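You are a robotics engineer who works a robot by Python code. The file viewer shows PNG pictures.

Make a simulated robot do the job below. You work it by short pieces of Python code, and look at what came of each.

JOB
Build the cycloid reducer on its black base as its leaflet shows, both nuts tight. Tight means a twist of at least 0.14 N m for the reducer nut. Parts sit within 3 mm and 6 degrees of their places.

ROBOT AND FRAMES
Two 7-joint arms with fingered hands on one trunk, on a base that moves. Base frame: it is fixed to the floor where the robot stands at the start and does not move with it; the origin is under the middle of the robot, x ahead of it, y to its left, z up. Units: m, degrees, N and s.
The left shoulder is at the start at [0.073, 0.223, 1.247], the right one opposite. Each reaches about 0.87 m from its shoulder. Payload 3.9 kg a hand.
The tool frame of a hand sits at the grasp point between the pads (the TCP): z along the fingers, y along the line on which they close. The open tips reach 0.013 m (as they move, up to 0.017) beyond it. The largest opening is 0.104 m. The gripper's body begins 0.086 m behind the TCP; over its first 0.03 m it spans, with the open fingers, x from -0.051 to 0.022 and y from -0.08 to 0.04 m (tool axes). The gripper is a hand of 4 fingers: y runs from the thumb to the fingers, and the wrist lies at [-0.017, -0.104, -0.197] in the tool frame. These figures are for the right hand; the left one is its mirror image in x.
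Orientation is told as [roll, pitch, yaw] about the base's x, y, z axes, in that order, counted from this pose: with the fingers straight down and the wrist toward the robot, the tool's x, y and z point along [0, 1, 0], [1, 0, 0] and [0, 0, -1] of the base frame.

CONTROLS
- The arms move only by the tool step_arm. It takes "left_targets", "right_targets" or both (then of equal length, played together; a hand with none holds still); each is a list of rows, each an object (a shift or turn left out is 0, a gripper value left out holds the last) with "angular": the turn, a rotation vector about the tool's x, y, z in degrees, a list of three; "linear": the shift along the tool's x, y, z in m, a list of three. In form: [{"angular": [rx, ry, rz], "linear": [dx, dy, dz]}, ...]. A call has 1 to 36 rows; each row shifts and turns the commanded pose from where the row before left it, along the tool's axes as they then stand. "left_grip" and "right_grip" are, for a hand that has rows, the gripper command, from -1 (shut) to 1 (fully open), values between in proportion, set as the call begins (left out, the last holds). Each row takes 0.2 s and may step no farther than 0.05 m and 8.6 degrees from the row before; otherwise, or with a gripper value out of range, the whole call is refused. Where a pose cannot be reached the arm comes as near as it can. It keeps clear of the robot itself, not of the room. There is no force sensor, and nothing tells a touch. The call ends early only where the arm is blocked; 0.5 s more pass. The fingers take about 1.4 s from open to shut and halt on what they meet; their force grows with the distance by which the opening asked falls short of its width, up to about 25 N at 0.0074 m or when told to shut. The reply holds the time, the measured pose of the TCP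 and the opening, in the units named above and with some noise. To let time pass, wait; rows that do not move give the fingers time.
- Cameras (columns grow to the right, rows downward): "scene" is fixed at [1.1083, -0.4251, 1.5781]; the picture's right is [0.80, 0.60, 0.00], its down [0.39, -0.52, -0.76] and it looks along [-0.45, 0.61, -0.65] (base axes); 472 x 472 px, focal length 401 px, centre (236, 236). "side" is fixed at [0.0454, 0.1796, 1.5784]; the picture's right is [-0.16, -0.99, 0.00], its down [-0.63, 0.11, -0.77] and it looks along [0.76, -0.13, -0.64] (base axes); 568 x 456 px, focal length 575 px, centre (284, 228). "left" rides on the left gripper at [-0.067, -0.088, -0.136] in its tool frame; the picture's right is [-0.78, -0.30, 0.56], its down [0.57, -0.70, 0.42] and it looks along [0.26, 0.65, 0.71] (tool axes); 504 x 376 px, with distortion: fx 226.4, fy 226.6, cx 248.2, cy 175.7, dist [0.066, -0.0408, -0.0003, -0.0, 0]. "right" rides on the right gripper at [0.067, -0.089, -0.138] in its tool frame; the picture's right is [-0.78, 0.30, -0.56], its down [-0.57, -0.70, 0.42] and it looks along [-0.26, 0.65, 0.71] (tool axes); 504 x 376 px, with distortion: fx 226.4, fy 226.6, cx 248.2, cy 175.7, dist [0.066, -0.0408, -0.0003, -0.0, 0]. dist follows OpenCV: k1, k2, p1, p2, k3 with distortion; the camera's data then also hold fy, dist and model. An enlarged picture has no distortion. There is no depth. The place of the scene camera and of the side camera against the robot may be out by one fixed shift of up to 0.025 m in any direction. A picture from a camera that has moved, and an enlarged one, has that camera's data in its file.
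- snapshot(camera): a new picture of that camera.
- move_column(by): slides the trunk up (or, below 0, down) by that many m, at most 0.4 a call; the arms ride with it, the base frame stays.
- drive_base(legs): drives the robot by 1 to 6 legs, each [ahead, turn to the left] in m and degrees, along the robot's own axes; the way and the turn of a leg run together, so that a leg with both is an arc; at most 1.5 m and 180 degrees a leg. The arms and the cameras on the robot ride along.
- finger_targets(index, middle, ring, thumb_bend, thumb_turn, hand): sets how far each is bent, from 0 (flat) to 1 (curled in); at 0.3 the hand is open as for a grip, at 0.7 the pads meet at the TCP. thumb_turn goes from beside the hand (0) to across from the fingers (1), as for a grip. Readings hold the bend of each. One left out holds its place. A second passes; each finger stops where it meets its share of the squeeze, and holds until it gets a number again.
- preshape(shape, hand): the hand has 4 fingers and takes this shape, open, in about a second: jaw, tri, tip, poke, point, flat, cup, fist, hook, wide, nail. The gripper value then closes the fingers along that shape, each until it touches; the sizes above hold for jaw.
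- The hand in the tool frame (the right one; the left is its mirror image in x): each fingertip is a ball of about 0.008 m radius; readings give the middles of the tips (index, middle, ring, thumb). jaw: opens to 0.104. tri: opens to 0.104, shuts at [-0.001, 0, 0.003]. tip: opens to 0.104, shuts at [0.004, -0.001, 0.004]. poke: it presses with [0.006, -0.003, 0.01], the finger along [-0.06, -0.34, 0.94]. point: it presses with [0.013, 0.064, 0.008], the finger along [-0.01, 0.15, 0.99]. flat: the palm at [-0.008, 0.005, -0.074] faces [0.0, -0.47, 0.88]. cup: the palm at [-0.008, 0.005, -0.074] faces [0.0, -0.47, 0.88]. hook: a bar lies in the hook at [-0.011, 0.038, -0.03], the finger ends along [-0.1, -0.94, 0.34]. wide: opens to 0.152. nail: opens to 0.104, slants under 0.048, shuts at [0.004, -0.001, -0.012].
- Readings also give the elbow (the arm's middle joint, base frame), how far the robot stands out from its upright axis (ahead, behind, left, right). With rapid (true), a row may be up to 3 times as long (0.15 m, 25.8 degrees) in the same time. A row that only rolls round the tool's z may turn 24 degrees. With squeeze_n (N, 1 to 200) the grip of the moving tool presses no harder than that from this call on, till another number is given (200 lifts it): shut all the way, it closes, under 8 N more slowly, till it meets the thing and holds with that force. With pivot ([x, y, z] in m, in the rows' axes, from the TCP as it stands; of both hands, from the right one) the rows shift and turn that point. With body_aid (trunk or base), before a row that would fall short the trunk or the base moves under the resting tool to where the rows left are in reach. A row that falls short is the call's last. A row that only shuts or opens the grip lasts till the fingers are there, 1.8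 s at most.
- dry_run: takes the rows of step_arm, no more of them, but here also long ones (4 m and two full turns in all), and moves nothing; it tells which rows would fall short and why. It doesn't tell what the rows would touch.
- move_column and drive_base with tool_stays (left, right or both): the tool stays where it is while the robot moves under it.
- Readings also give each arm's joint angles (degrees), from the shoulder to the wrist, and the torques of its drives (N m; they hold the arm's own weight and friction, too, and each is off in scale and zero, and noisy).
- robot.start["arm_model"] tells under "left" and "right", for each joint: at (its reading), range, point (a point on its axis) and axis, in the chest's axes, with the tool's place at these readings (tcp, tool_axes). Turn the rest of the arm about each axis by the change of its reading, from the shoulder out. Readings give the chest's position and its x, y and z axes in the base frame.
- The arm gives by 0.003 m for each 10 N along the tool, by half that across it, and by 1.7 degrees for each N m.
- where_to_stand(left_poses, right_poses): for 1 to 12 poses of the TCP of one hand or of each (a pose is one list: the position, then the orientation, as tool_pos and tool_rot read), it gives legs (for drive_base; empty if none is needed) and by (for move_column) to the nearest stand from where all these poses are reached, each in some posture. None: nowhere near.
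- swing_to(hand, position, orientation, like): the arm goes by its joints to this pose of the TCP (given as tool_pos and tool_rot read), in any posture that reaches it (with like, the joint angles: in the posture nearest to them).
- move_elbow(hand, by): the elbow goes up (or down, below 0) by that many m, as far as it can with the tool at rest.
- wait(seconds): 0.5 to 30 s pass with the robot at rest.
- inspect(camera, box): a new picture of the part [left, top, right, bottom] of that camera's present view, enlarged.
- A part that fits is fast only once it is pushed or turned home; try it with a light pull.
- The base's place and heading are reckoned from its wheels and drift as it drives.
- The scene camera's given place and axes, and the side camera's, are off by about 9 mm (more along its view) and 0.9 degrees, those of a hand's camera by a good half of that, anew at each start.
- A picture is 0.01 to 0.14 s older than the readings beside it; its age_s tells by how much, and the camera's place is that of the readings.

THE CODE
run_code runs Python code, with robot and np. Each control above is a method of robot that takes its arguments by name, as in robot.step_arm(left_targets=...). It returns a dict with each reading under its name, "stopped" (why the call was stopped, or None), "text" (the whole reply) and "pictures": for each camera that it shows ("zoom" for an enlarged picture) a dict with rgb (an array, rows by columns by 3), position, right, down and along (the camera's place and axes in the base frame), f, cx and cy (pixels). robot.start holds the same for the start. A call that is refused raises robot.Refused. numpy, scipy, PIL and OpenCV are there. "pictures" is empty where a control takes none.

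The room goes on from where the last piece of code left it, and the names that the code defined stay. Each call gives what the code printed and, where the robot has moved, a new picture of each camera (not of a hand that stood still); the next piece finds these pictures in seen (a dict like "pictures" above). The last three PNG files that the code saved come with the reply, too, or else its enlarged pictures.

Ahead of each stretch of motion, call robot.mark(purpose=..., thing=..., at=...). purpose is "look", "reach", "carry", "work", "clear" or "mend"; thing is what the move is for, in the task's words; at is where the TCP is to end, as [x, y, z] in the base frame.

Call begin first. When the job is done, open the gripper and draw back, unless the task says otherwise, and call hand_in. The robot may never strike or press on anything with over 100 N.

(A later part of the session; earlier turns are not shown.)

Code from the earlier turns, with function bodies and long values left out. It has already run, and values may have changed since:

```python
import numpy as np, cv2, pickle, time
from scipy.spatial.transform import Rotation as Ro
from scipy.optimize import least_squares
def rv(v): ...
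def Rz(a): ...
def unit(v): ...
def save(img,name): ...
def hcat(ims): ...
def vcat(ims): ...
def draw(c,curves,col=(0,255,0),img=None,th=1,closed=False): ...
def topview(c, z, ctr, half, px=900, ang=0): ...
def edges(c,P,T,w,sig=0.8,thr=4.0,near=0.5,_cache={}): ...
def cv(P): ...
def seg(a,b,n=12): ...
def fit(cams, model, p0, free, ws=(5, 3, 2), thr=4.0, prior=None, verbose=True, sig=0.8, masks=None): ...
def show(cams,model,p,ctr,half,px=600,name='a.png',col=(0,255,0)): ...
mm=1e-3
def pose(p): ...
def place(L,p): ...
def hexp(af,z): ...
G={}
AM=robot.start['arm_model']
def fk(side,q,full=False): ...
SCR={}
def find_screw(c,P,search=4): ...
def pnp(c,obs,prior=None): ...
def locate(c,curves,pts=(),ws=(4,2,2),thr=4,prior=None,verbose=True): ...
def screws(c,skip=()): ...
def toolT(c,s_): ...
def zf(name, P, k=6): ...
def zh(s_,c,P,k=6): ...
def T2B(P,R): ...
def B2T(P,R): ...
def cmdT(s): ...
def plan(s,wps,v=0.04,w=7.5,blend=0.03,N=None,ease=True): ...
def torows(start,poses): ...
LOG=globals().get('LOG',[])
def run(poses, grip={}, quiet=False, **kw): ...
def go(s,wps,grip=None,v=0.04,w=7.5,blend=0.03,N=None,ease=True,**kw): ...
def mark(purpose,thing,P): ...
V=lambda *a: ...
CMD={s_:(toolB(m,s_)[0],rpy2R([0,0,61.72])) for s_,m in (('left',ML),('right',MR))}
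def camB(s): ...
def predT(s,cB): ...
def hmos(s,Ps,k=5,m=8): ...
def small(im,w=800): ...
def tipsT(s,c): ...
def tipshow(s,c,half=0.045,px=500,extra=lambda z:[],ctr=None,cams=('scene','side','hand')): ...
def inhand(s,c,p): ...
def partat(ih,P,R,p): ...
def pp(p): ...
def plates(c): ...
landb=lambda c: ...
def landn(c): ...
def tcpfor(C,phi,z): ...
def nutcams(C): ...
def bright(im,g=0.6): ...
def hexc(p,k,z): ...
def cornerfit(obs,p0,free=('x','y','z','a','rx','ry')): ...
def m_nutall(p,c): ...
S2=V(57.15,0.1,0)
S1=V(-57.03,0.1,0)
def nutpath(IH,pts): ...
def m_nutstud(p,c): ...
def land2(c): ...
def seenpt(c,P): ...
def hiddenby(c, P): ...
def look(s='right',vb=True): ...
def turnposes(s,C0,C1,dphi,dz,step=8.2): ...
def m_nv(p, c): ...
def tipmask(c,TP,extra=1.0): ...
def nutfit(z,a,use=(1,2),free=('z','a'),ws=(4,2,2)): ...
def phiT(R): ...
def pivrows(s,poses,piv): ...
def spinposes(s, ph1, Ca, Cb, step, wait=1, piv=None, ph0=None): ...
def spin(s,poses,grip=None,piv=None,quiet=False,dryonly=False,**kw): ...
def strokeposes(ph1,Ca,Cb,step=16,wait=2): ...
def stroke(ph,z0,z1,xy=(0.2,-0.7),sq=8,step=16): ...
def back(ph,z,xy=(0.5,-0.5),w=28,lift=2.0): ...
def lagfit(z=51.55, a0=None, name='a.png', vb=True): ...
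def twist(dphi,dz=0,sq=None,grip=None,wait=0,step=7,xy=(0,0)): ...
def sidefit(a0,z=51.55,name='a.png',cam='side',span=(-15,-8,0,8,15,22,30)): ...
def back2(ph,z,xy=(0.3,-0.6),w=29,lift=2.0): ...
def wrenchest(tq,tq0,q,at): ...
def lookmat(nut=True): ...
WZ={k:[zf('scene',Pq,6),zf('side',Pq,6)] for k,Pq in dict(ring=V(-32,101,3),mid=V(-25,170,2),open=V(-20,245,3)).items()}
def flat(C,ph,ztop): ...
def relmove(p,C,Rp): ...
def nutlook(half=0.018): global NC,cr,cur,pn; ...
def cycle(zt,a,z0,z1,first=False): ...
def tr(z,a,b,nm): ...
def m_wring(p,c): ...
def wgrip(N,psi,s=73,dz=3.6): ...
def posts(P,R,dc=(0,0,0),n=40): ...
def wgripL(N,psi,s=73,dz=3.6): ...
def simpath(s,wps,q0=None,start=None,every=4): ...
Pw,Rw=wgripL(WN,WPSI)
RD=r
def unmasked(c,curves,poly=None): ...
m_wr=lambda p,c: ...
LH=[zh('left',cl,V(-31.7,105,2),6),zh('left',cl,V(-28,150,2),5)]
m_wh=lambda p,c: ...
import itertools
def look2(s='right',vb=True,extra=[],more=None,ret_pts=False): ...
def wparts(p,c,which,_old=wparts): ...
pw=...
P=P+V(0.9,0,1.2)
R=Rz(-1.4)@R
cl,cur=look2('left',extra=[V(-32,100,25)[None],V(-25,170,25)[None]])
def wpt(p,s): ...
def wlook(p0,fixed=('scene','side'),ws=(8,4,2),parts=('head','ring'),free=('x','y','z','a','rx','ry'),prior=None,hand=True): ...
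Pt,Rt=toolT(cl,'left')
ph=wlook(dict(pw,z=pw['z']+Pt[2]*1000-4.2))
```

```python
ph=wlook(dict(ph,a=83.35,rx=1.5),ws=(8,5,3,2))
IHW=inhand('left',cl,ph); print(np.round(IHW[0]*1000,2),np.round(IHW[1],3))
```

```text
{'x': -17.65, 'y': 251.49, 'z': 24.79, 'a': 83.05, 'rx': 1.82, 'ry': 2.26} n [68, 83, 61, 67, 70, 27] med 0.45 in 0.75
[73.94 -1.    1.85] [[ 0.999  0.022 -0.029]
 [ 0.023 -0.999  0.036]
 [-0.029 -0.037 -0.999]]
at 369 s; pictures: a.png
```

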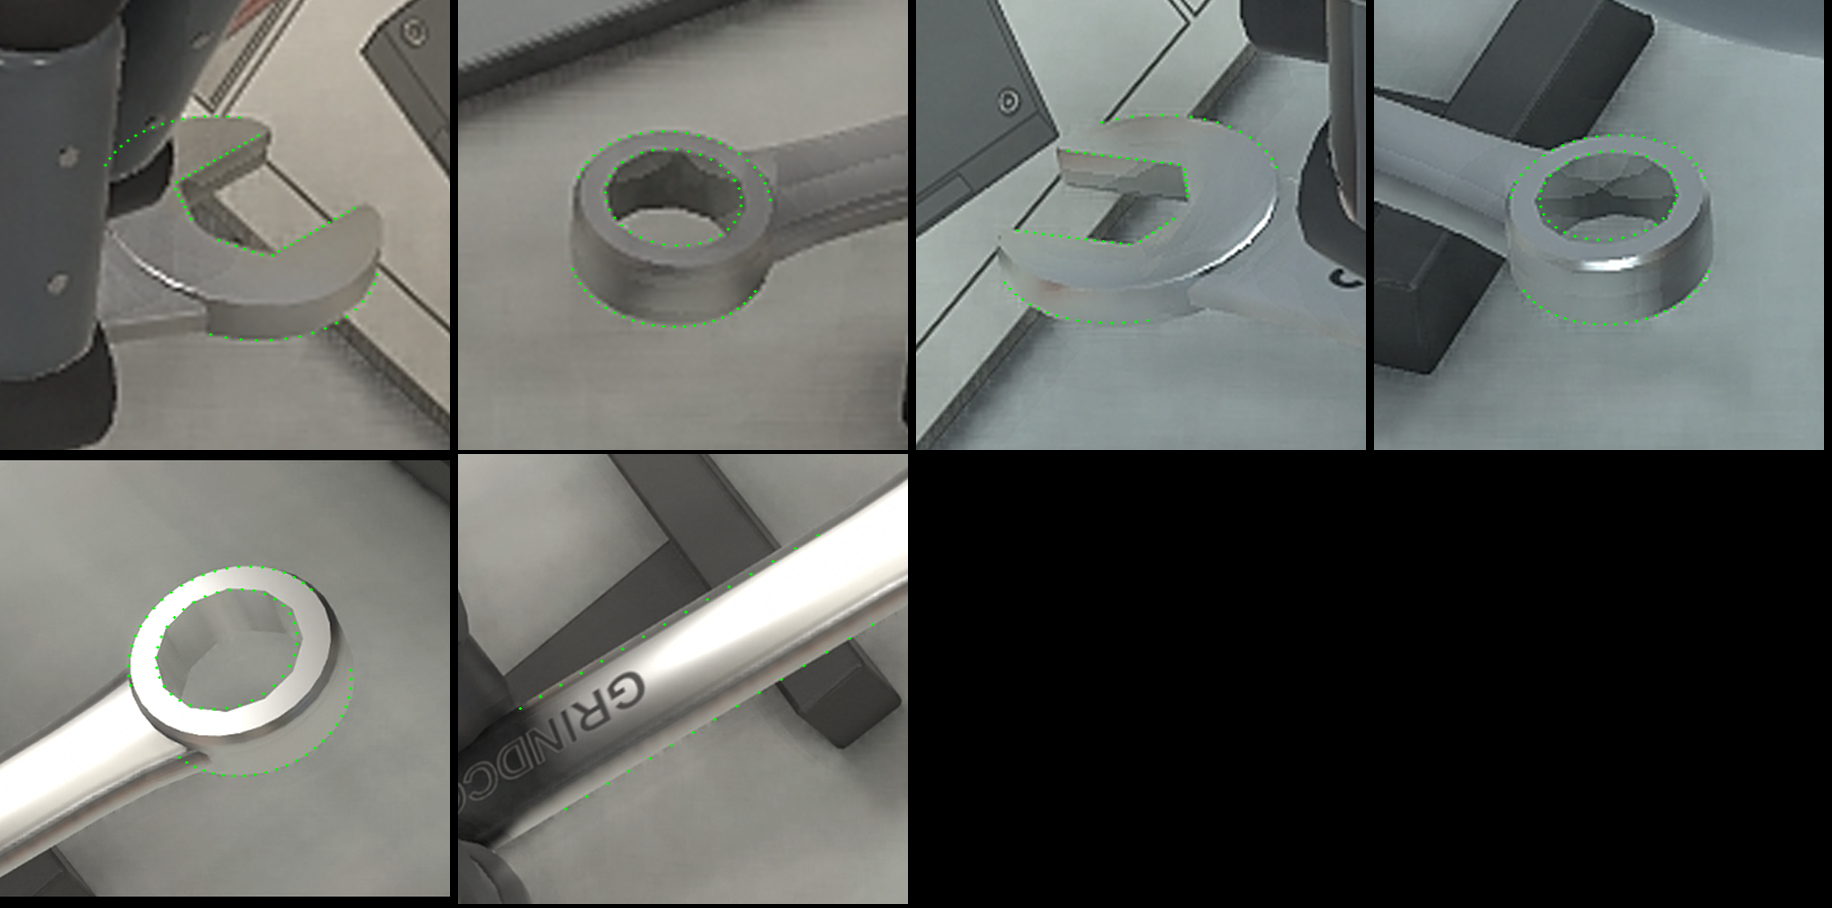

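```python
def nutang(S,a0,camn=('scene','side'),name='a.png',z=51.15):
    cams=[zf(n,S+V(0,0,49),6) for n in camn]; out=[]
    for da in (-6,-3,0,3,6):
        p=fit(cams,m_nv,dict(G['nut1'],x=S[0]*1000,y=S[1]*1000,z=z,a=a0+da,rx=0,ry=0),['a','z'],ws=(3,2),thr=2.5,verbose=False,prior={'z':0.3}); out.append(p)
    print([(round(q['a'],1),round(q['z'],2)) for q in out]); p=sorted(out,key=lambda q:q['a'])[2]
    return p,bright(show(cams,m_nv,p,S+V(0,0,49),0.013,450,None))
p2,i2=nutang(S2,-11.8,('scene',)); p1,i1=nutang(S1,20.5)
save(hcat([i2,i1]),'a.png')
```

```text
[(np.float64(-11.4), np.float64(51.2)), (np.float64(-11.3), np.float64(51.2)), (np.float64(-11.2), np.float64(51.19)), (np.float64(-11.2), np.float64(51.19)), (np.float64(-11.1), np.float64(51.21))]
[(np.float64(22.2), np.float64(51.12)), (np.float64(22.3), np.float64(51.09)), (np.float64(22.4), np.float64(51.08)), (np.float64(22.3), np.float64(51.09)), (np.float64(22.3), np.float64(51.08))]
at 369 s; pictures: a.png
```

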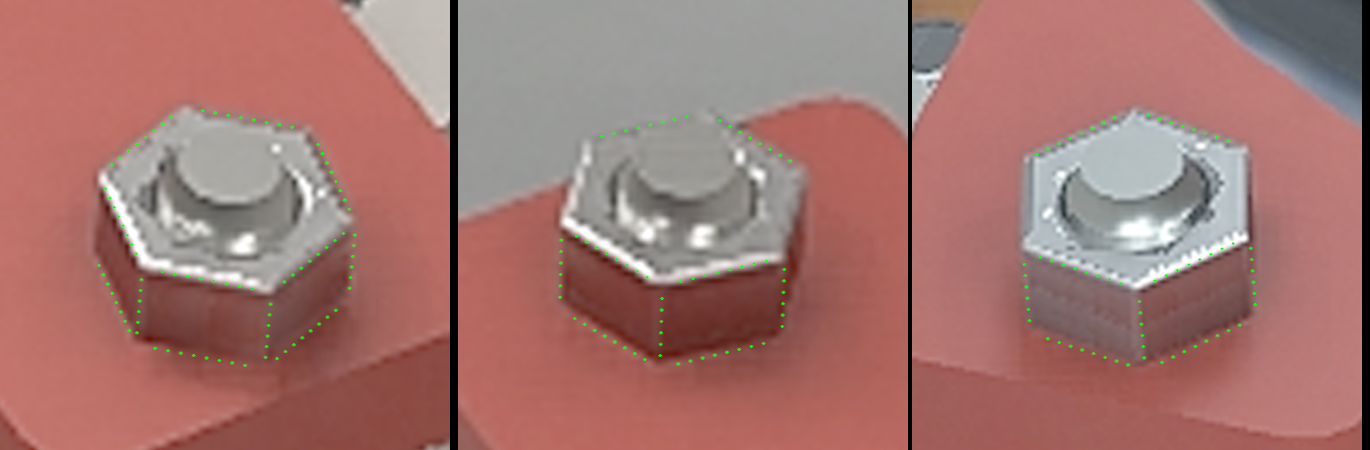

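```python
def wtool(C,a):
    Rp=Rz(a); R=Rp@IHW[1].T; return np.asarray(C)-R@IHW[0],R
def dirv(a): return np.array([np.cos(np.radians(a)),np.sin(np.radians(a)),0])
JA=pw['ja']; J2=168.8; A2=J2-JA
pre2=S2-dirv(J2)*20*mm
P,R=cmdT('left')
wps=[(P+V(0,-6,45),R),wtool(V(5,190,88),98),wtool(V(58,70,88),132),wtool(pre2+V(0,4,74),A2-2),wtool(pre2+V(0,0,51.5),A2)]
pl=plan('left',wps,v=0.025,w=6,blend=0.03); print(len(pl),[np.round(w[0]*1000) for w in wps])
rr=robot.dry_run(left_targets=torows(CMD['left'],pl))['text']; print(rr[:200])
if rr.startswith('every row'):
    mark('carry','wrench',wps[-1][0]); run({'left':pl})
    def lookw():
        global cl,cur
        cl,cur=look2('left'); Pt,Rt=toolT(cl,'left'); p=partat(IHW,Pt,Rt,ph); print('wrench if rigid',pp(p)); return p
    p=lookw()
    save(small(draw(cl,cur),900),'b.png')
    ph2=wlook(p,fixed=('side',),parts=('head',),ws=(5,3,2))
else: save(np.zeros((8,8,3),np.uint8),'a.png')
```

```text
17 [array([-24., 172.,  70.]), array([ 18., 117.,  92.]), array([109.,  17.,  92.]), array([143., -33.,  78.]), array([144., -35.,  56.])]
every row is in reach
left fingertips at the last pose, as now bent (base frame): [[0.889, 0.027, 0.927], [0.877, 0.043, 0.928], [0.85, 0.048, 0.995], [0.864, 0.019, 0.928]]
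left t 373.1 stopped None cmdT [143.9 -34.6  55.6] read-cmd [ 0.6 -1.2  0.9] [ 0.02 -0.3   0.03] w 0.0058 q [39.5, 18.3, -66.2, 110.2, 10.6, -81.9, 61.6]
   tips [[-8.0, 9.9, 4.2], [11.5, 10.8, 3.4], [29.8, -4.5, -63.7], [-0.5, -13.7, 3.6]] bend [0.68, 0.68, 1.0, 0.66, 1.0] tq [15.17, -3.39, 7.19, 6.4, -1.8, 0.42, -0.01]
[('C1', 0.6), ('C2', 0.59), ('C3', 0.82), ('B2', 0.59)] [3.3 1.8 0.7 1.7] inl 241 316 
 seen-cmd [ 0.29 -1.38  1.52] [-0.13 -0.34  0.02] seen [144.19 -35.97  57.07]
wrench if rigid {'x': 77.07, 'y': -5.2, 'z': 52.55, 'a': 153.38, 'rx': -0.13, 'ry': -0.34}
{'x': 76.8, 'y': -6.24, 'z': 52.65, 'a': 154.4, 'rx': 2.44, 'ry': -1.31} n [67, 68, 25] med 0.41 in 0.77
at 373 s; pictures: scene, left, side, b.png, a.png
```

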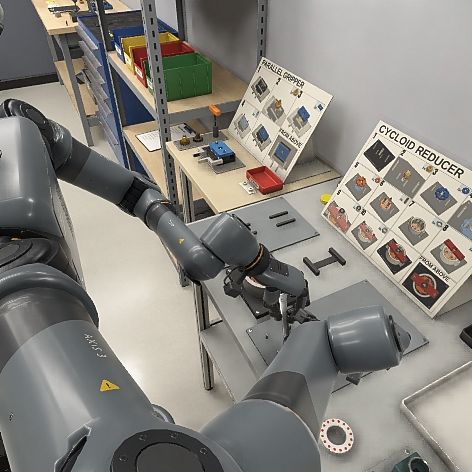

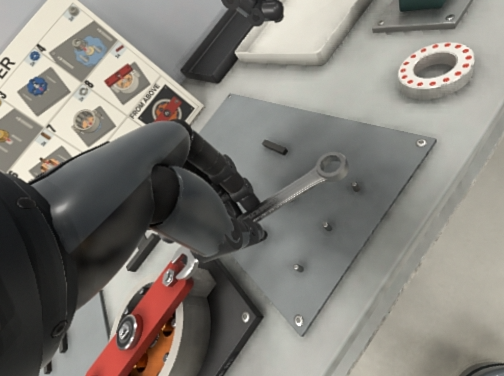

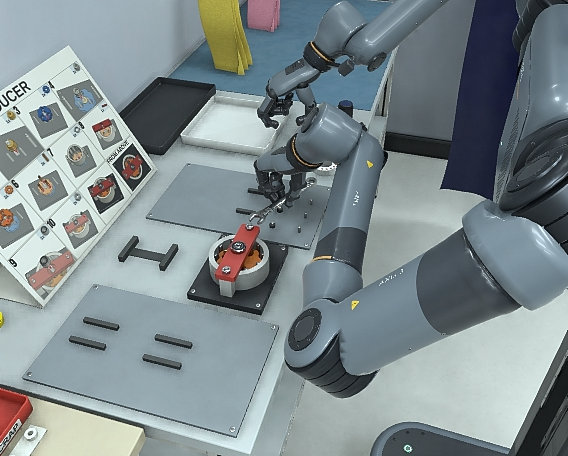

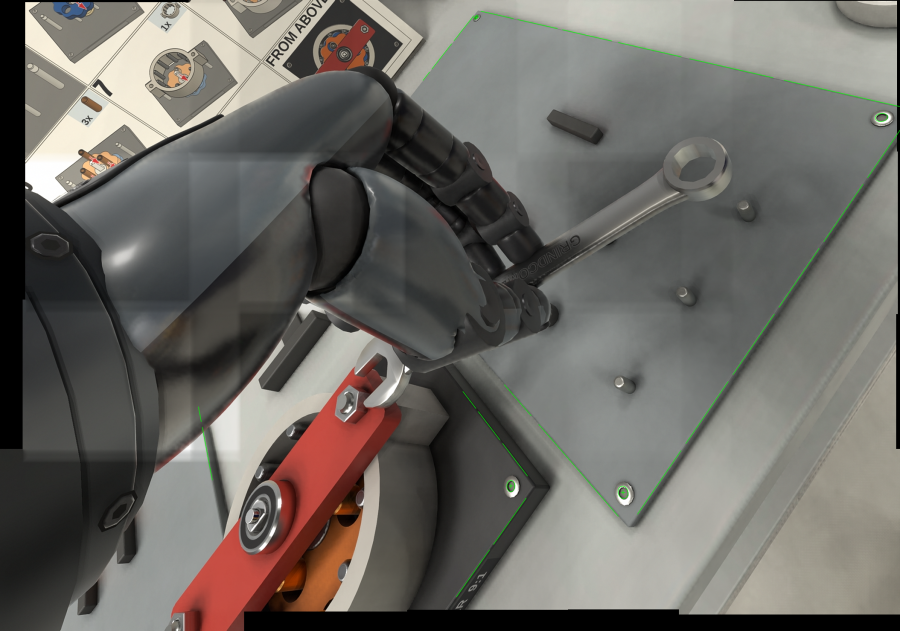

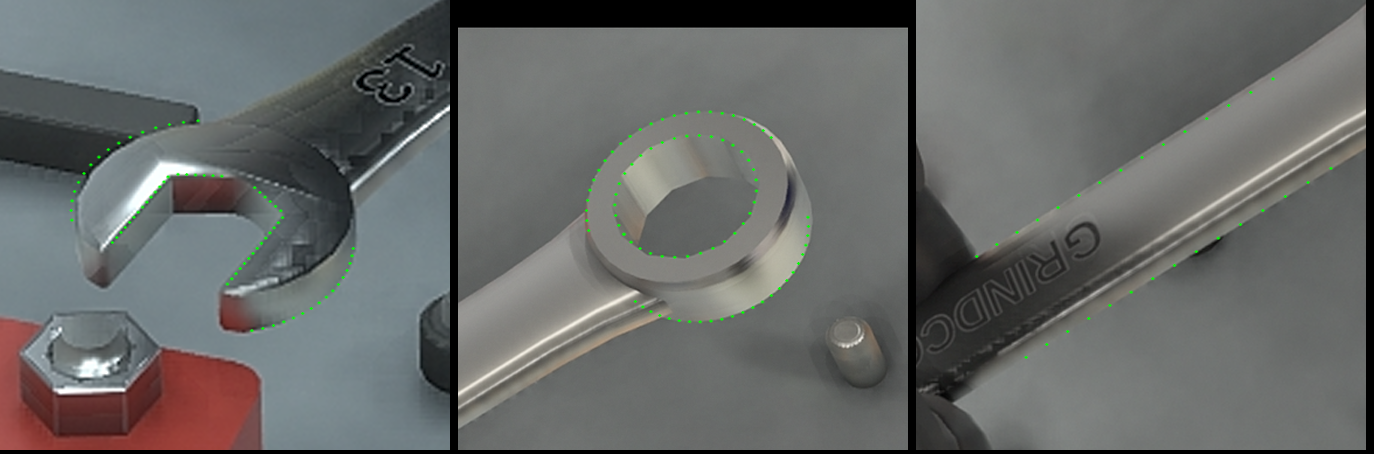

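```python
def wlook(p0,fixed=(('side','head'),),ws=(5,3,2),free=('x','y','z','a','rx','ry'),prior=None,S=None,an=0,hand=('head','ring','handle')):
    cams=[];kinds=[]; sp={'head':3,'ring':148,'handle':108}
    for nm,k in fixed: cams.append(zf(nm,wpt(p0,sp[k]),6)); kinds.append(k)
    for k in hand: cams.append(zh('left',cl,wpt(p0,sp[k]-(8 if k=='head' else 0)),5 if k=='handle' else 6)); kinds.append(k)
    K={id(c):k for c,k in zip(cams,kinds)}
    md=lambda p,c: wparts(dict(p,spans=((90,128),)),c,(K[id(c)],))
    masks=[]
    for c,k in zip(cams,kinds):
        m=np.ones(c.img.shape[:2],np.uint8)
        if k=='head' and c.img.shape[1]==504:   # the thumb hides the back of the head
            u=c.proj(np.array([wpt(p0,9)+V(0,0,2.5)+pose(p0)[1]@V(0,t,0) for t in (-25,25)]+[wpt(p0,60)+pose(p0)[1]@V(0,t,0) for t in (25,-25)])); cv2.fillPoly(m,[u.astype(np.int32)],0)
        masks.append(m>0)
    p=fit(cams,md,p0,list(free),ws=ws,thr=2.5,prior=prior,masks=masks)
    def md2(p,c): return md(p,c)+(m_nv(dict(G['nut1'],x=S[0]*1000,y=S[1]*1000,z=51.15,a=an,rx=0,ry=0),c) if S is not None and K[id(c)]=='head' else [])
    ims=[bright(show([c],md2,p,wpt(p,sp[k]-(8 if k=='head' else 0)),0.026,600 if k=='head' else 300,None),0.9) for c,k in zip(cams,kinds)]
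    big=[i for i,k in zip(ims,kinds) if k=='head']; sm=[i for i,k in zip(ims,kinds) if k!='head']
    save(hcat(big+[vcat(sm[i:i+2]) for i in range(0,len(sm),2)]),'a.png'); return p
ph2=wlook(ph2,fixed=(('side','head'),('side','ring')),S=S2,an=-11.2)
IH2=inhand('left',cl,ph2); print(np.round(IH2[0]*1000,2),np.round(np.degrees(Ro.from_matrix(IH2[1]@IHW[1].T).as_rotvec()),2), 'target',pre2*1000,A2)
```

```text
{'x': 76.61, 'y': -6.29, 'z': 52.85, 'a': 154.29, 'rx': 2.3, 'ry': -1.44} n [62, 79, 52, 67, 26] med 0.37 in 0.74
[73.87 -2.18  1.5 ] [-2.69  0.06 -0.82] target [76.7691 -3.7847  0.    ] 153.35084839938614
at 373 s; pictures: a.png
```

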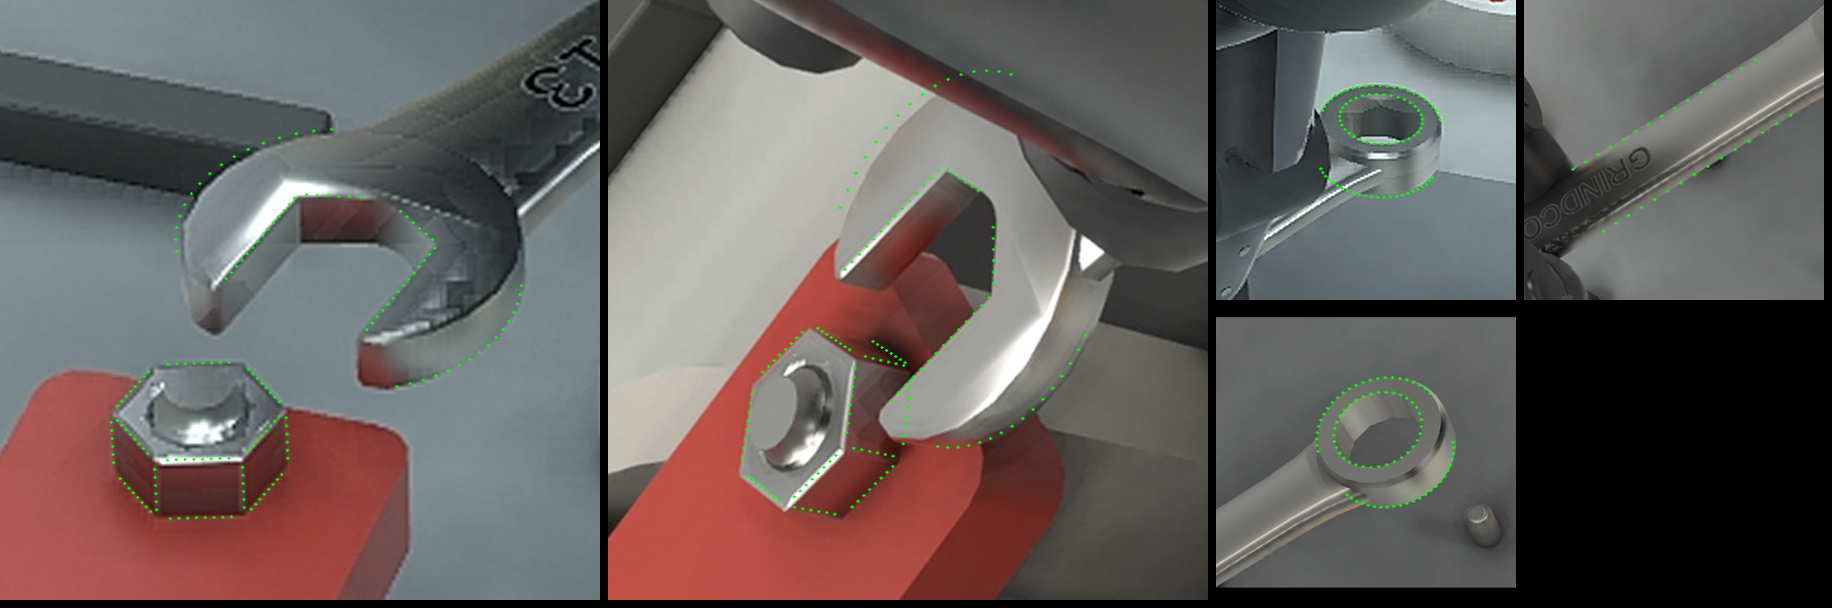

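```python
def wmove(p,C,a):
    C0,Rp0=pose(p); Q=Rz(a)@Rp0.T; P,R=cmdT('left'); return np.asarray(C)+Q@(P-C0),Q@R
def jerr(p,S,J):
    d=(pose(p)[0]-S)*1000; print('jaw: along',round(d@dirv(J),2),'across',round(d@dirv(J+90),2),'z',round(p['z'],2),'angle',round(p['a']+JA-J,2),'tilt',round(p['rx'],1),round(p['ry'],1))
w1=wmove(ph2,S2-dirv(J2)*19*mm+V(0,0,50.2),A2); w2=wmove(ph2,S2-dirv(J2)*15*mm+V(0,0,48.9),A2)
mark('carry','wrench',w2[0]); go('left',[w1,w2],v=0.003,w=2,blend=0.002)
IHW=IH2; p=lookw(); ph2=wlook(p,fixed=(('side','head'),('side','ring')),S=S2,an=-11.2); jerr(ph2,S2,J2)
```

```text
left t 374.2 stopped None cmdT [138.7 -32.1  51. ] read-cmd [ 1.9 -0.8  1.9] [ 0.04 -0.   -0.12] w 0.0058 q [40.2, 18.4, -65.1, 109.4, 14.3, -82.7, 59.1]
   tips [[-8.0, 9.9, 4.2], [11.5, 10.8, 3.4], [29.8, -4.5, -63.7], [-0.5, -13.7, 3.6]] bend [0.68, 0.68, 1.0, 0.66, 1.0] tq [15.23, -3.13, 6.91, 6.21, -1.9, 0.4, 0.08]
[('C1', 0.62), ('C2', 0.59), ('C3', 0.84), ('B2', 0.61)] [3.3 2.  0.5 1.7] inl 238 313 
 seen-cmd [ 0.17 -1.2   1.48] [-0.13 -0.   -0.1 ] seen [138.91 -33.31  52.52]
wrench if rigid {'x': 71.79, 'y': -2.52, 'z': 49.21, 'a': 153.21, 'rx': 0.01, 'ry': 0.33}
{'x': 71.8, 'y': -2.66, 'z': 49.32, 'a': 153.23, 'rx': -0.27, 'ry': 0.51} n [62, 76, 46, 70, 27] med 0.39 in 0.74
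jaw: along -14.91 across -0.14 z 49.32 angle -0.12 tilt -0.3 0.5
at 374 s; pictures: scene, left, side, a.png
```

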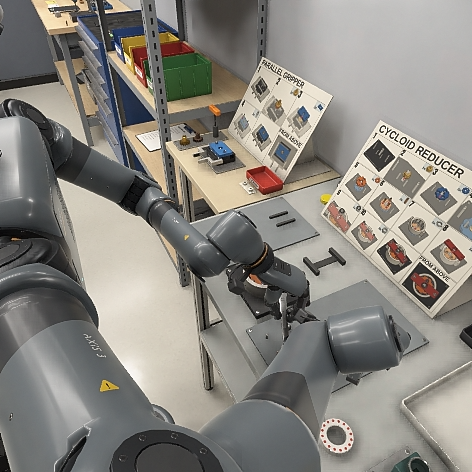

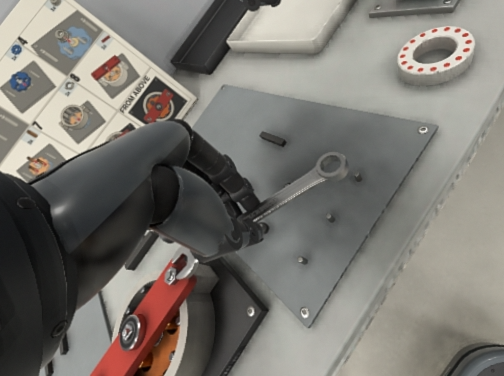

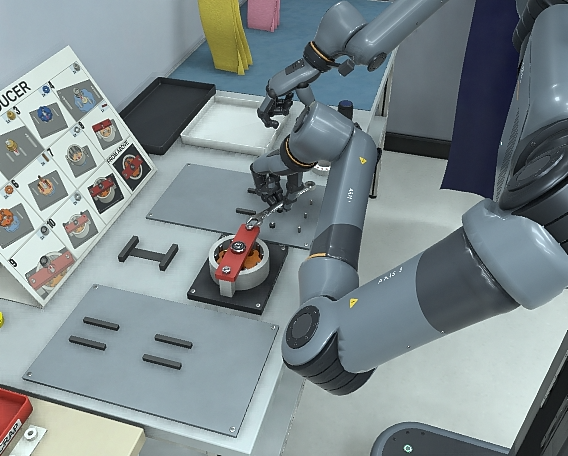

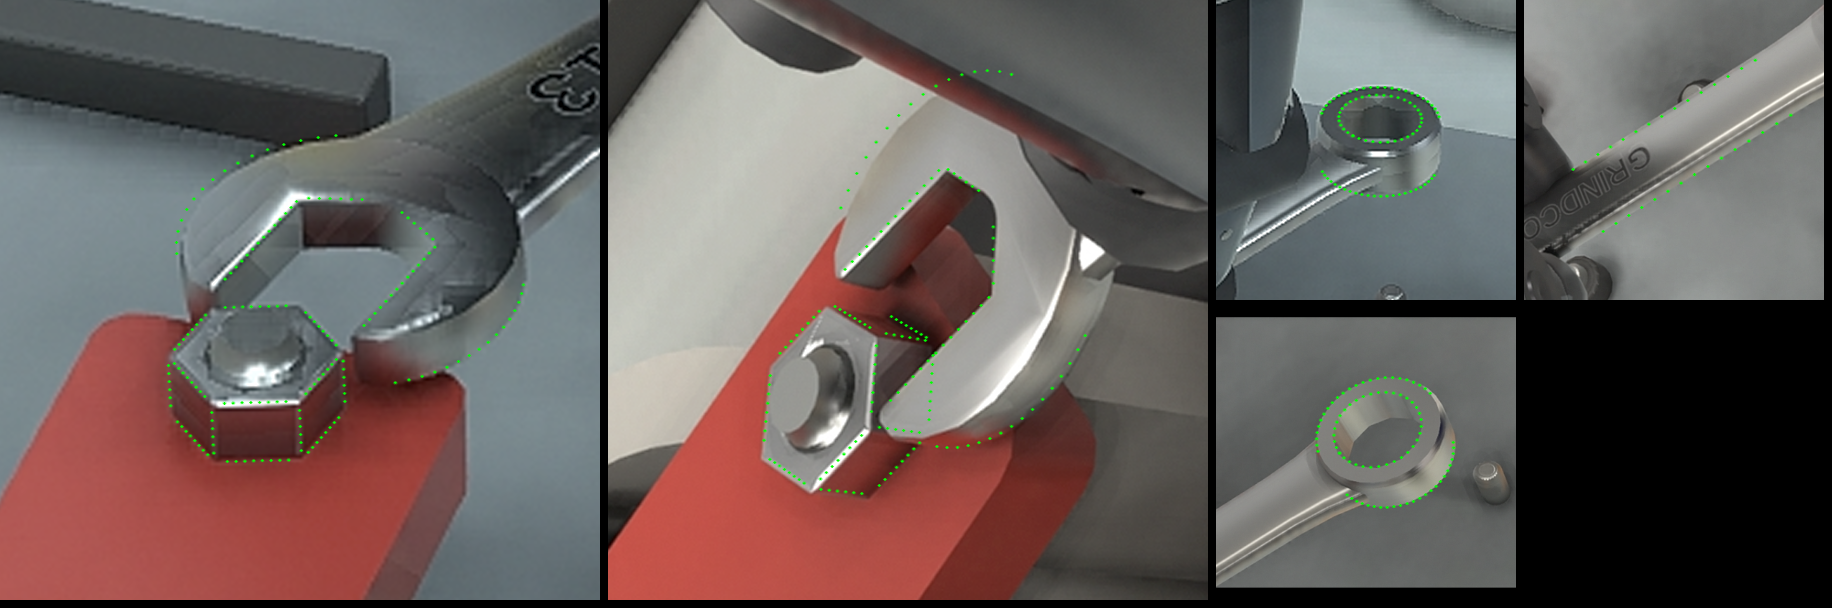

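```python
w1=wmove(ph2,S2-dirv(J2)*12*mm+V(0,0,48.6),A2); w2=wmove(ph2,S2-dirv(J2)*0.2*mm+V(0,0,48.5),A2)
mark('work','wrench',w2[0]); go('left',[w1,w2],v=0.003,w=2,blend=0.002)
p=lookw(); ph2=wlook(p,fixed=(('side','head'),('side','ring')),S=S2,an=-11.2); jerr(ph2,S2,J2)
```

```text
left t 375.8 stopped None cmdT [124.3 -29.3  50.7] read-cmd [1.2 0.5 0.2] [0.13 0.11 0.16] w 0.0055 q [39.2, 21.2, -64.9, 111.4, 14.2, -81.6, 59.3]
   tips [[-8.0, 9.9, 4.2], [11.5, 10.8, 3.4], [29.8, -4.5, -63.7], [-0.5, -13.7, 3.6]] bend [0.68, 0.68, 1.0, 0.66, 1.0] tq [15.52, -2.28, 7.1, 5.54, -1.84, 0.32, 0.08]
[('C1', 0.6), ('C2', 0.58), ('C3', 0.81), ('B2', 0.59)] [2.5 2.3 0.6 1.5] inl 250 312 
 seen-cmd [ 0.31 -1.16  1.28] [-0.    0.16  0.19] seen [124.64 -30.42  51.96]
wrench if rigid {'x': 57.32, 'y': -0.09, 'z': 48.46, 'a': 153.62, 'rx': 0.4, 'ry': -0.01}
{'x': 57.48, 'y': -0.23, 'z': 48.14, 'a': 153.64, 'rx': -1.45, 'ry': 0.79} n [69, 73, 50, 64, 27] med 0.48 in 0.72
jaw: along -0.39 across 0.26 z 48.14 angle 0.29 tilt -1.4 0.8
at 376 s; pictures: scene, left, side, a.png
```

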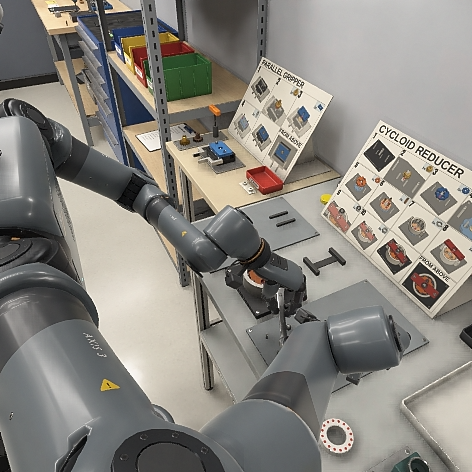

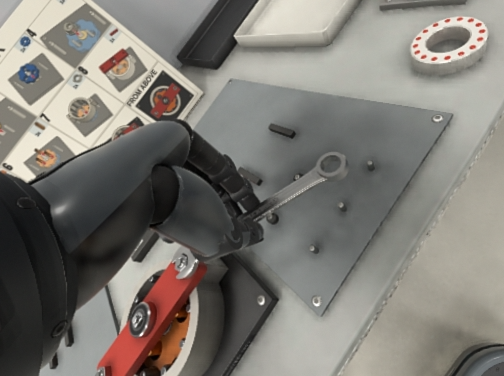

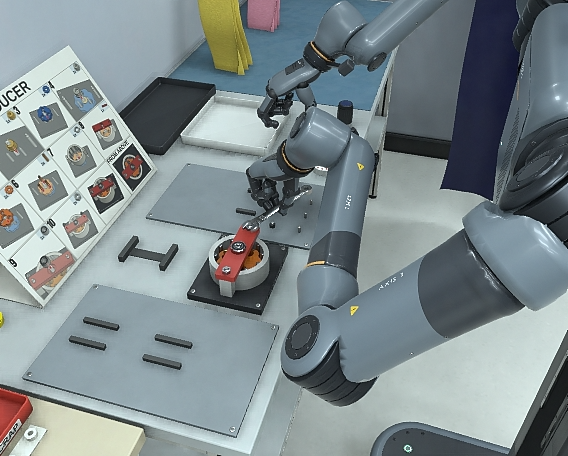

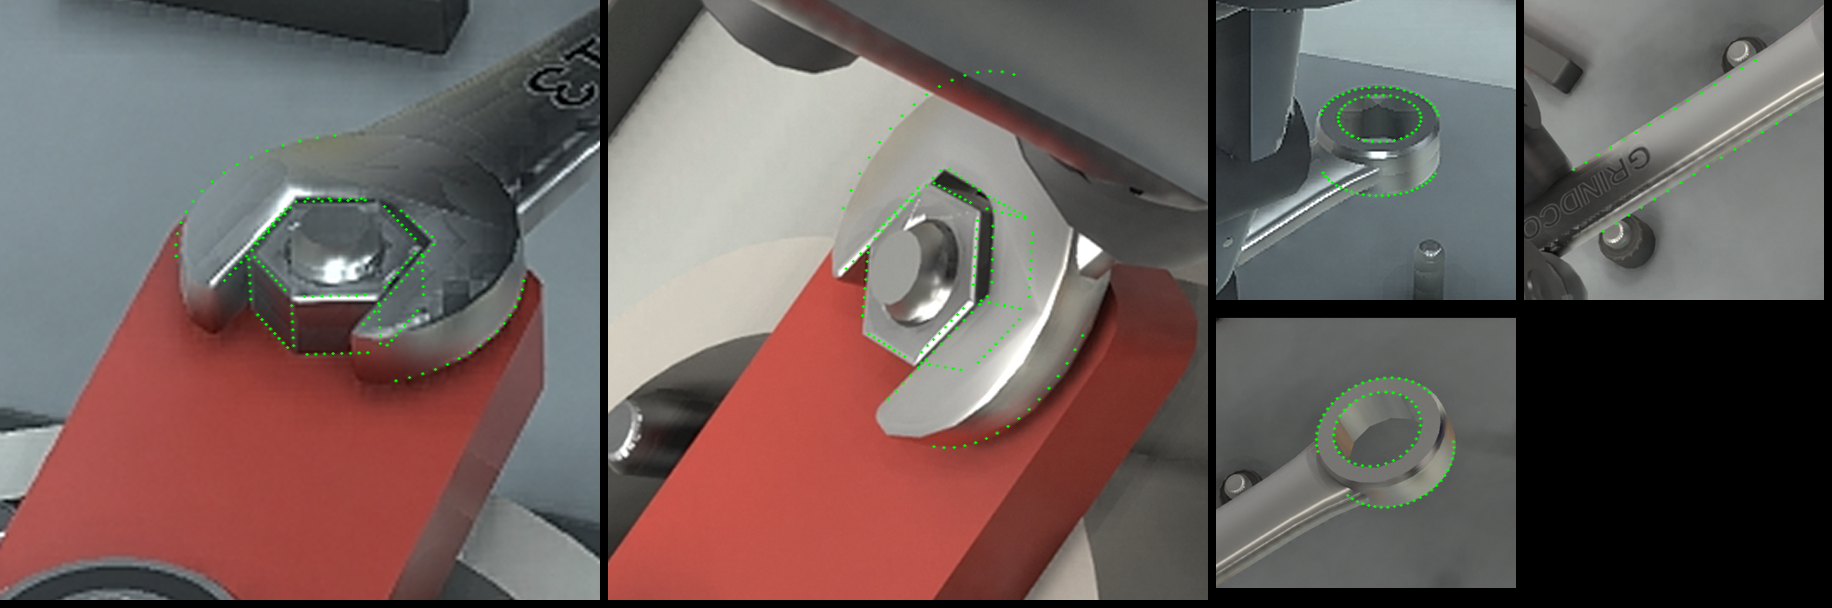

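```python
def links(side,q):
    m=AM[side]; R=np.eye(3); t=np.zeros(3); out=[]
    for p,a,q0,qi in zip(m['point'],m['axis'],m['at'],q):
        p=np.array(p);a=unit(a); pw_=R@p+t; aw=R@a
        Rj=rv(a*np.radians(qi-q0)); t=R@(p-Rj@p)+t; R=R@Rj; out.append((pw_,aw,R.copy()))
    return out
def greg(side,q):
    Lk=links(side,q); Y=np.zeros((7,28)); g=np.array([0,0,9.81])
    for i in range(7):
        p,a,_=Lk[i]
        for k in range(i,7):
            o,_,R=Lk[k]; Y[i,4*k]=a@np.cross(o-p,g)
            for j in range(3): Y[i,4*k+1+j]=a@np.cross(R[:,j],g)
    return Y
Q=np.array([l['left_joint angles'] for l in LOG if 'left_joint angles' in l]); TQ=np.array([l['left_joint torques'] for l in LOG if 'left_joint angles' in l]); TT=np.array([l['time'] for l in LOG if 'left_joint angles' in l])
grp=np.r_[0,np.cumsum(np.abs(np.diff(Q,axis=0)).max(1)>0.6)]; print(len(Q),grp.max()+1)
big=max(set(grp),key=list(grp).count); print('noise at rest',np.round(TQ[grp==big].std(0),3),(grp==big).sum())
Qg=np.array([Q[grp==g].mean(0) for g in range(grp.max()+1)]); Tg=np.array([TQ[grp==g].mean(0) for g in range(grp.max()+1)]); tg=np.array([TT[grp==g][0] for g in range(grp.max()+1)])
Yg=np.array([greg('left',q) for q in Qg]); dq=np.vstack([np.zeros(7),np.diff(Qg,axis=0)]); sg=np.tanh(dq/0.5)
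def fext(q,F,at_tool=np.zeros(3),side='left'):
    P,R,pts,axs=fk(side,q,True); return np.cross(axs,P+R@at_tool-pts)@F
Tc=Tg-np.array([fext(q,np.array([0,0,0.95]))*(t>368) for q,t in zip(Qg,tg)])
sd0=np.array([.5,.5,.4,.4,.08,.08,.04]); n=len(Qg)
def gres(x):
    pr_=(Yg@x[:28])*(1+x[28:35])+x[35:42]+sg*x[42:49]
    return np.r_[((pr_-Tc)/sd0).ravel(),x[:28:4]/3,np.delete(x[:28],np.arange(0,28,4))/0.3,x[28:35]/0.05,x[35:42]/sd0]
s=least_squares(gres,np.zeros(49),loss='cauchy',f_scale=1.5); GX=s.x
rs=s.fun[:7*n].reshape(n,7)*sd0
print('scale',np.round(GX[28:35],3),'zero',np.round(GX[35:42],2),'fric',np.round(GX[42:],2)); print('mad',np.round(1.48*np.median(np.abs(rs),0),3))
for t,r_ in list(zip(tg,rs))[-8:]: print(t,np.round(-r_,2))
```

```text
157 55
noise at rest [0.243 0.285 0.122 0.106 0.038 0.02  0.019] 29
scale [ 0.034  0.025 -0.051 -0.215  0.008 -0.01   0.003] zero [ 0.29 -0.11 -0.77  0.08 -0.11 -0.08 -0.01] fric [ 0.02  0.   -0.08 -0.08 -0.01 -0.01 -0.01]
mad [0.438 0.43  0.254 0.193 0.108 0.052 0.031]
344.1 [-0.04  0.15  0.07  0.11  0.05 -0.01  0.  ]
364.9 [-0.22  0.51 -0.33  0.01 -0.16  0.07  0.03]
365.7 [ 0.    0.55 -0.13  0.19 -0.08  0.02  0.07]
366.3 [ 0.56 -0.84  0.17 -0.09 -0.05 -0.01  0.03]
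369.4 [ 0.04 -0.72  0.05 -0.18  0.04  0.01 -0.04]
373.1 [-0.15  0.09 -0.18  0.13  0.01  0.03 -0.03]
374.2 [-0.48  0.15 -0.42 -0.15 -0.09 -0.    0.04]
375.8 [-0.08  0.45 -0.34 -0.64 -0.04 -0.07  0.06]
at 376 s; pictures: none, as the robot has not moved
```

```python
def twistest(r=None,vb=True):
    r=RD if r is None else r; q=np.array(r['left_joint angles']); tq=np.array(r['left_joint torques'])
    res_=(tq-GX[35:42])/(1+GX[28:35])-greg('left',q)@GX[:28]-fext(q,np.array([0,0,0.95]))
    res_[3]*=(1+GX[31])
    P,R,pts,axs=fk('left',q,True); at=P+R@IHW[0]
    J=np.vstack([np.cross(axs,at-pts).T,axs.T]); sd=np.array([.5,.5,.3,.3,.09,.05,.03])
    M=np.vstack([J.T/sd[:,None],np.diag([1/30,1/30,1/3,1/0.04,1/0.04,1/5])]); b=np.r_[res_/sd,np.zeros(6)]
    x=np.linalg.lstsq(M,b,rcond=None)[0]; cov=np.linalg.inv(M.T@M); Ft=R.T@x[:3]
    if vb: print('twist cw %.3f +- %.3f'%(-x[5],np.sqrt(cov[5,5])),' F tool',np.round(Ft,1),' F*L %.3f'%(-Ft[1]*0.074),'res',np.round(res_,2),'left over',np.round((res_-J.T@x)/sd,1))
    return -x[5]
for l in LOG[-4:]: twistest(l)
def wturn(S,d,step=4.0,shift=(0,0,0),quiet=False):
    P,R=cmdT('left'); n=max(1,int(np.ceil(abs(d)/step))); C=S+WOFF; ps=[]
    for i in range(n):
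        t=(i+1)/n; Qz=Rz(d*t); ps.append(T2B(C+Qz@(P-C)+V(*shift)*t,Qz@R))
    mark('work','nut',B2T(*ps[-1])[0]); return run({'left':ps},quiet=quiet)
WOFF=V(-0.3,1.16,0)
def wstate(S,an,J,fixed=(('side','head'),)):
    global ph2
    p=lookw(); ph2=wlook(p,fixed=fixed,S=S,an=an); jerr(ph2,S,J)
    ih=inhand('left',cl,ph2); print('in hand',np.round((ih[0]-IHW[0])*1000,2),np.round(np.degrees(Ro.from_matrix(ih[1]@IHW[1].T).as_rotvec()),2))
IHW=inhand('left',cl,ph2); ph=ph2
wturn(S2,-14); twistest(); wstate(S2,-11.2-8,J2-14)
```

```text
twist cw 0.043 +- 0.045  F tool [0.4 0.4 0.6]  F*L -0.033 res [ 0.   -0.71  0.01 -0.22  0.04  0.02 -0.05] left over [ 0.4 -0.7  0.4 -0.9 -0.1 -0.1 -0. ]
twist cw 0.058 +- 0.054  F tool [-0.1 -0.1  0. ]  F*L 0.004 res [-0.17  0.09 -0.09  0.12  0.02  0.04 -0.04] left over [-0.3  0.3 -0.   0.2 -0.1  0.1  0. ]
twist cw -0.061 +- 0.051  F tool [-0.1  0.1  0.2]  F*L -0.009 res [-0.46  0.15 -0.51 -0.01 -0.1   0.    0.05] left over [-0.8  0.2 -1.7  0.3 -1.1  0.1  0.1]
twist cw -0.089 +- 0.052  F tool [0.6 0.7 1.1]  F*L -0.053 res [-0.11  0.45 -0.37 -0.66 -0.04 -0.08  0.05] left over [ 0.4 -0.1 -1.2 -0.2 -0.5 -0.   0. ]
left t 377.0 stopped None cmdT [114.9 -44.7  50.7] read-cmd [3.6 3.2 1.3] [ 0.47 -0.19  0.16] w 0.0049 q [38.7, 27.1, -64.2, 116.3, 21.5, -74.1, 47.1]
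   tips [[-8.1, 12.6, 4.9], [11.1, 12.8, 3.6], [29.8, -4.5, -63.7], [-1.2, -11.7, 2.3]] bend [0.64, 0.66, 1.0, 0.67, 1.0] tq [12.68, -0.47, 5.87, 7.07, -0.45, -0.29, -0.15]
twist cw 0.741 +- 0.054  F tool [-0.8 -7.8  0.6]  F*L 0.577 res [-2.69  1.1  -2.    1.03  1.22 -0.8  -0.18] left over [-0.9  1.7  1.2  0.7  0.6  0.3  0. ]
[('A3', 0.89), ('C1', 0.64), ('C2', 0.59), ('C3', 0.81), ('B2', 0.54)] [1.7 3.1 1.5 0.9 2.7] inl 251 333 
 seen-cmd [1.22 2.36 1.93] [ 0.17 -0.16  0.43] seen [116.17 -42.32  52.61]
wrench if rigid {'x': 58.13, 'y': 2.99, 'z': 48.58, 'a': 139.88, 'rx': -1.08, 'ry': 0.79}
{'x': 58.08, 'y': 2.8, 'z': 49.06, 'a': 140.61, 'rx': -0.24, 'ry': 1.84} n [41, 20, 10, 6] med 0.53 in 0.73
jaw: along 0.31 across -2.84 z 49.06 angle 1.26 tilt -0.2 1.8
in hand [-0.1  -0.17 -0.48] [-0.01  1.36 -0.71]
at 377 s; pictures: scene, left, side, a.png
```

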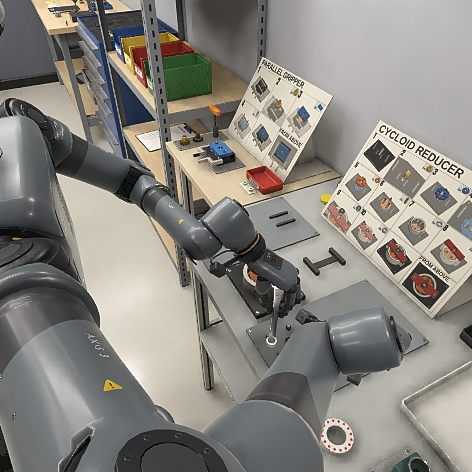

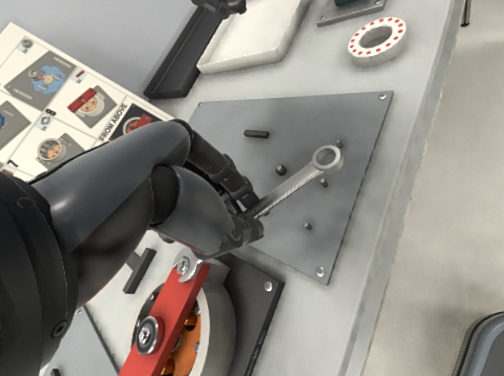

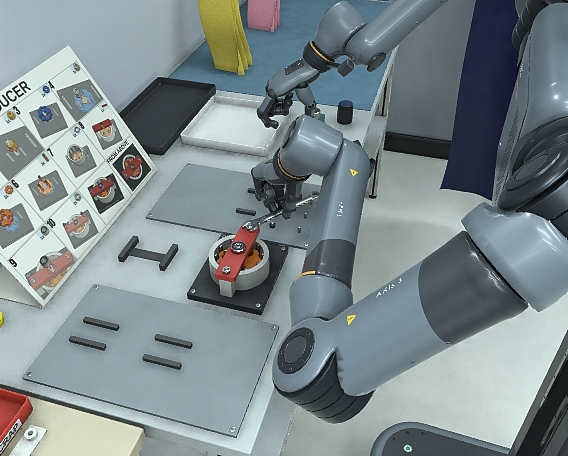

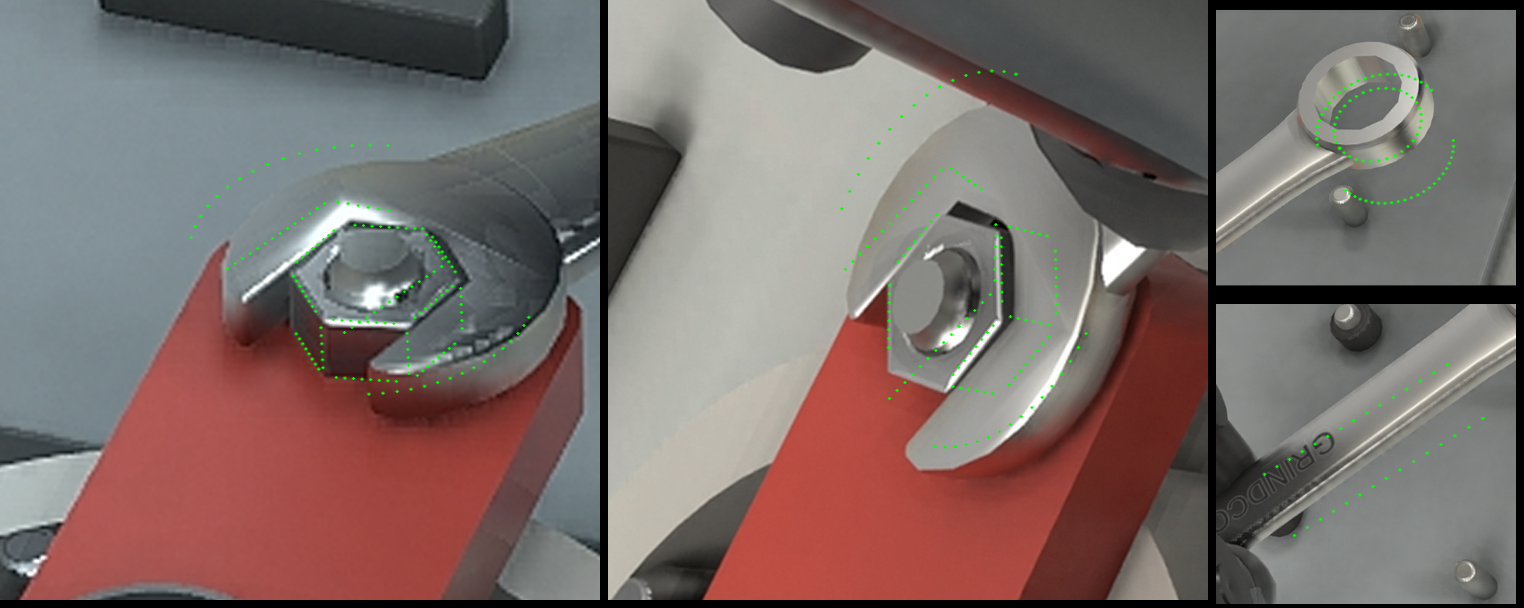

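```python
p0=dict(ph2,x=57.4,y=-0.1,z=48.3,a=144.0,rx=-1,ry=0.8)
ph2=wlook(p0,fixed=(('side','head'),('side','ring')),ws=(10,6,3,2),S=S2,an=-16); jerr(ph2,S2,J2)
ih=inhand('left',cl,ph2); print('in hand',np.round((ih[0]-IHW[0])*1000,2),np.round(np.degrees(Ro.from_matrix(ih[1]@IHW[1].T).as_rotvec()),2))
def m_ntop(p,c):
    H=hexp(12.6,0); return place([seg(H[i]*0.85+H[i+1]*0.15,H[i]*0.15+H[i+1]*0.85,8) for i in range(6)],p)
def topang(S,a0,cams):
    out=[fit(cams,m_ntop,dict(x=S[0]*1000,y=S[1]*1000,z=51.2,a=a0+da),['x','y','a'],ws=(3,2),thr=3,verbose=False,prior=dict(x=0.2,y=0.2)) for da in (-5,-2,0,2,5)]
    print('nut angle',[round(float(q['a']),1) for q in out]); return sorted(out,key=lambda q:q['a'])[2]
cs_=[zf('side',S2+V(0,0,50),6),zh('left',cl,S2+V(0,0,50),6)]
for c in cs_: q=topang(S2,-16,[c])
save(hcat([bright(topview(c,0.0512,S2,0.016,600),0.9) for c in cs_]),'b.png')
```

```text
{'x': 56.8, 'y': -0.22, 'z': 48.49, 'a': 144.16, 'rx': 1.19, 'ry': -0.67} n [65, 64, 47, 76, 25] med 0.44 in 0.7
jaw: along 0.28 across 0.38 z 48.49 angle -9.19 tilt 1.2 -0.7
in hand [-1.03 -3.32  0.11] [-2.82  0.34 -4.19]
nut angle [-17.2, -15.9, -16.4, -15.6, -14.9]
nut angle [-19.8, -17.3, -17.4, -17.6, -17.2]
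at 377 s; pictures: a.png, b.png
```

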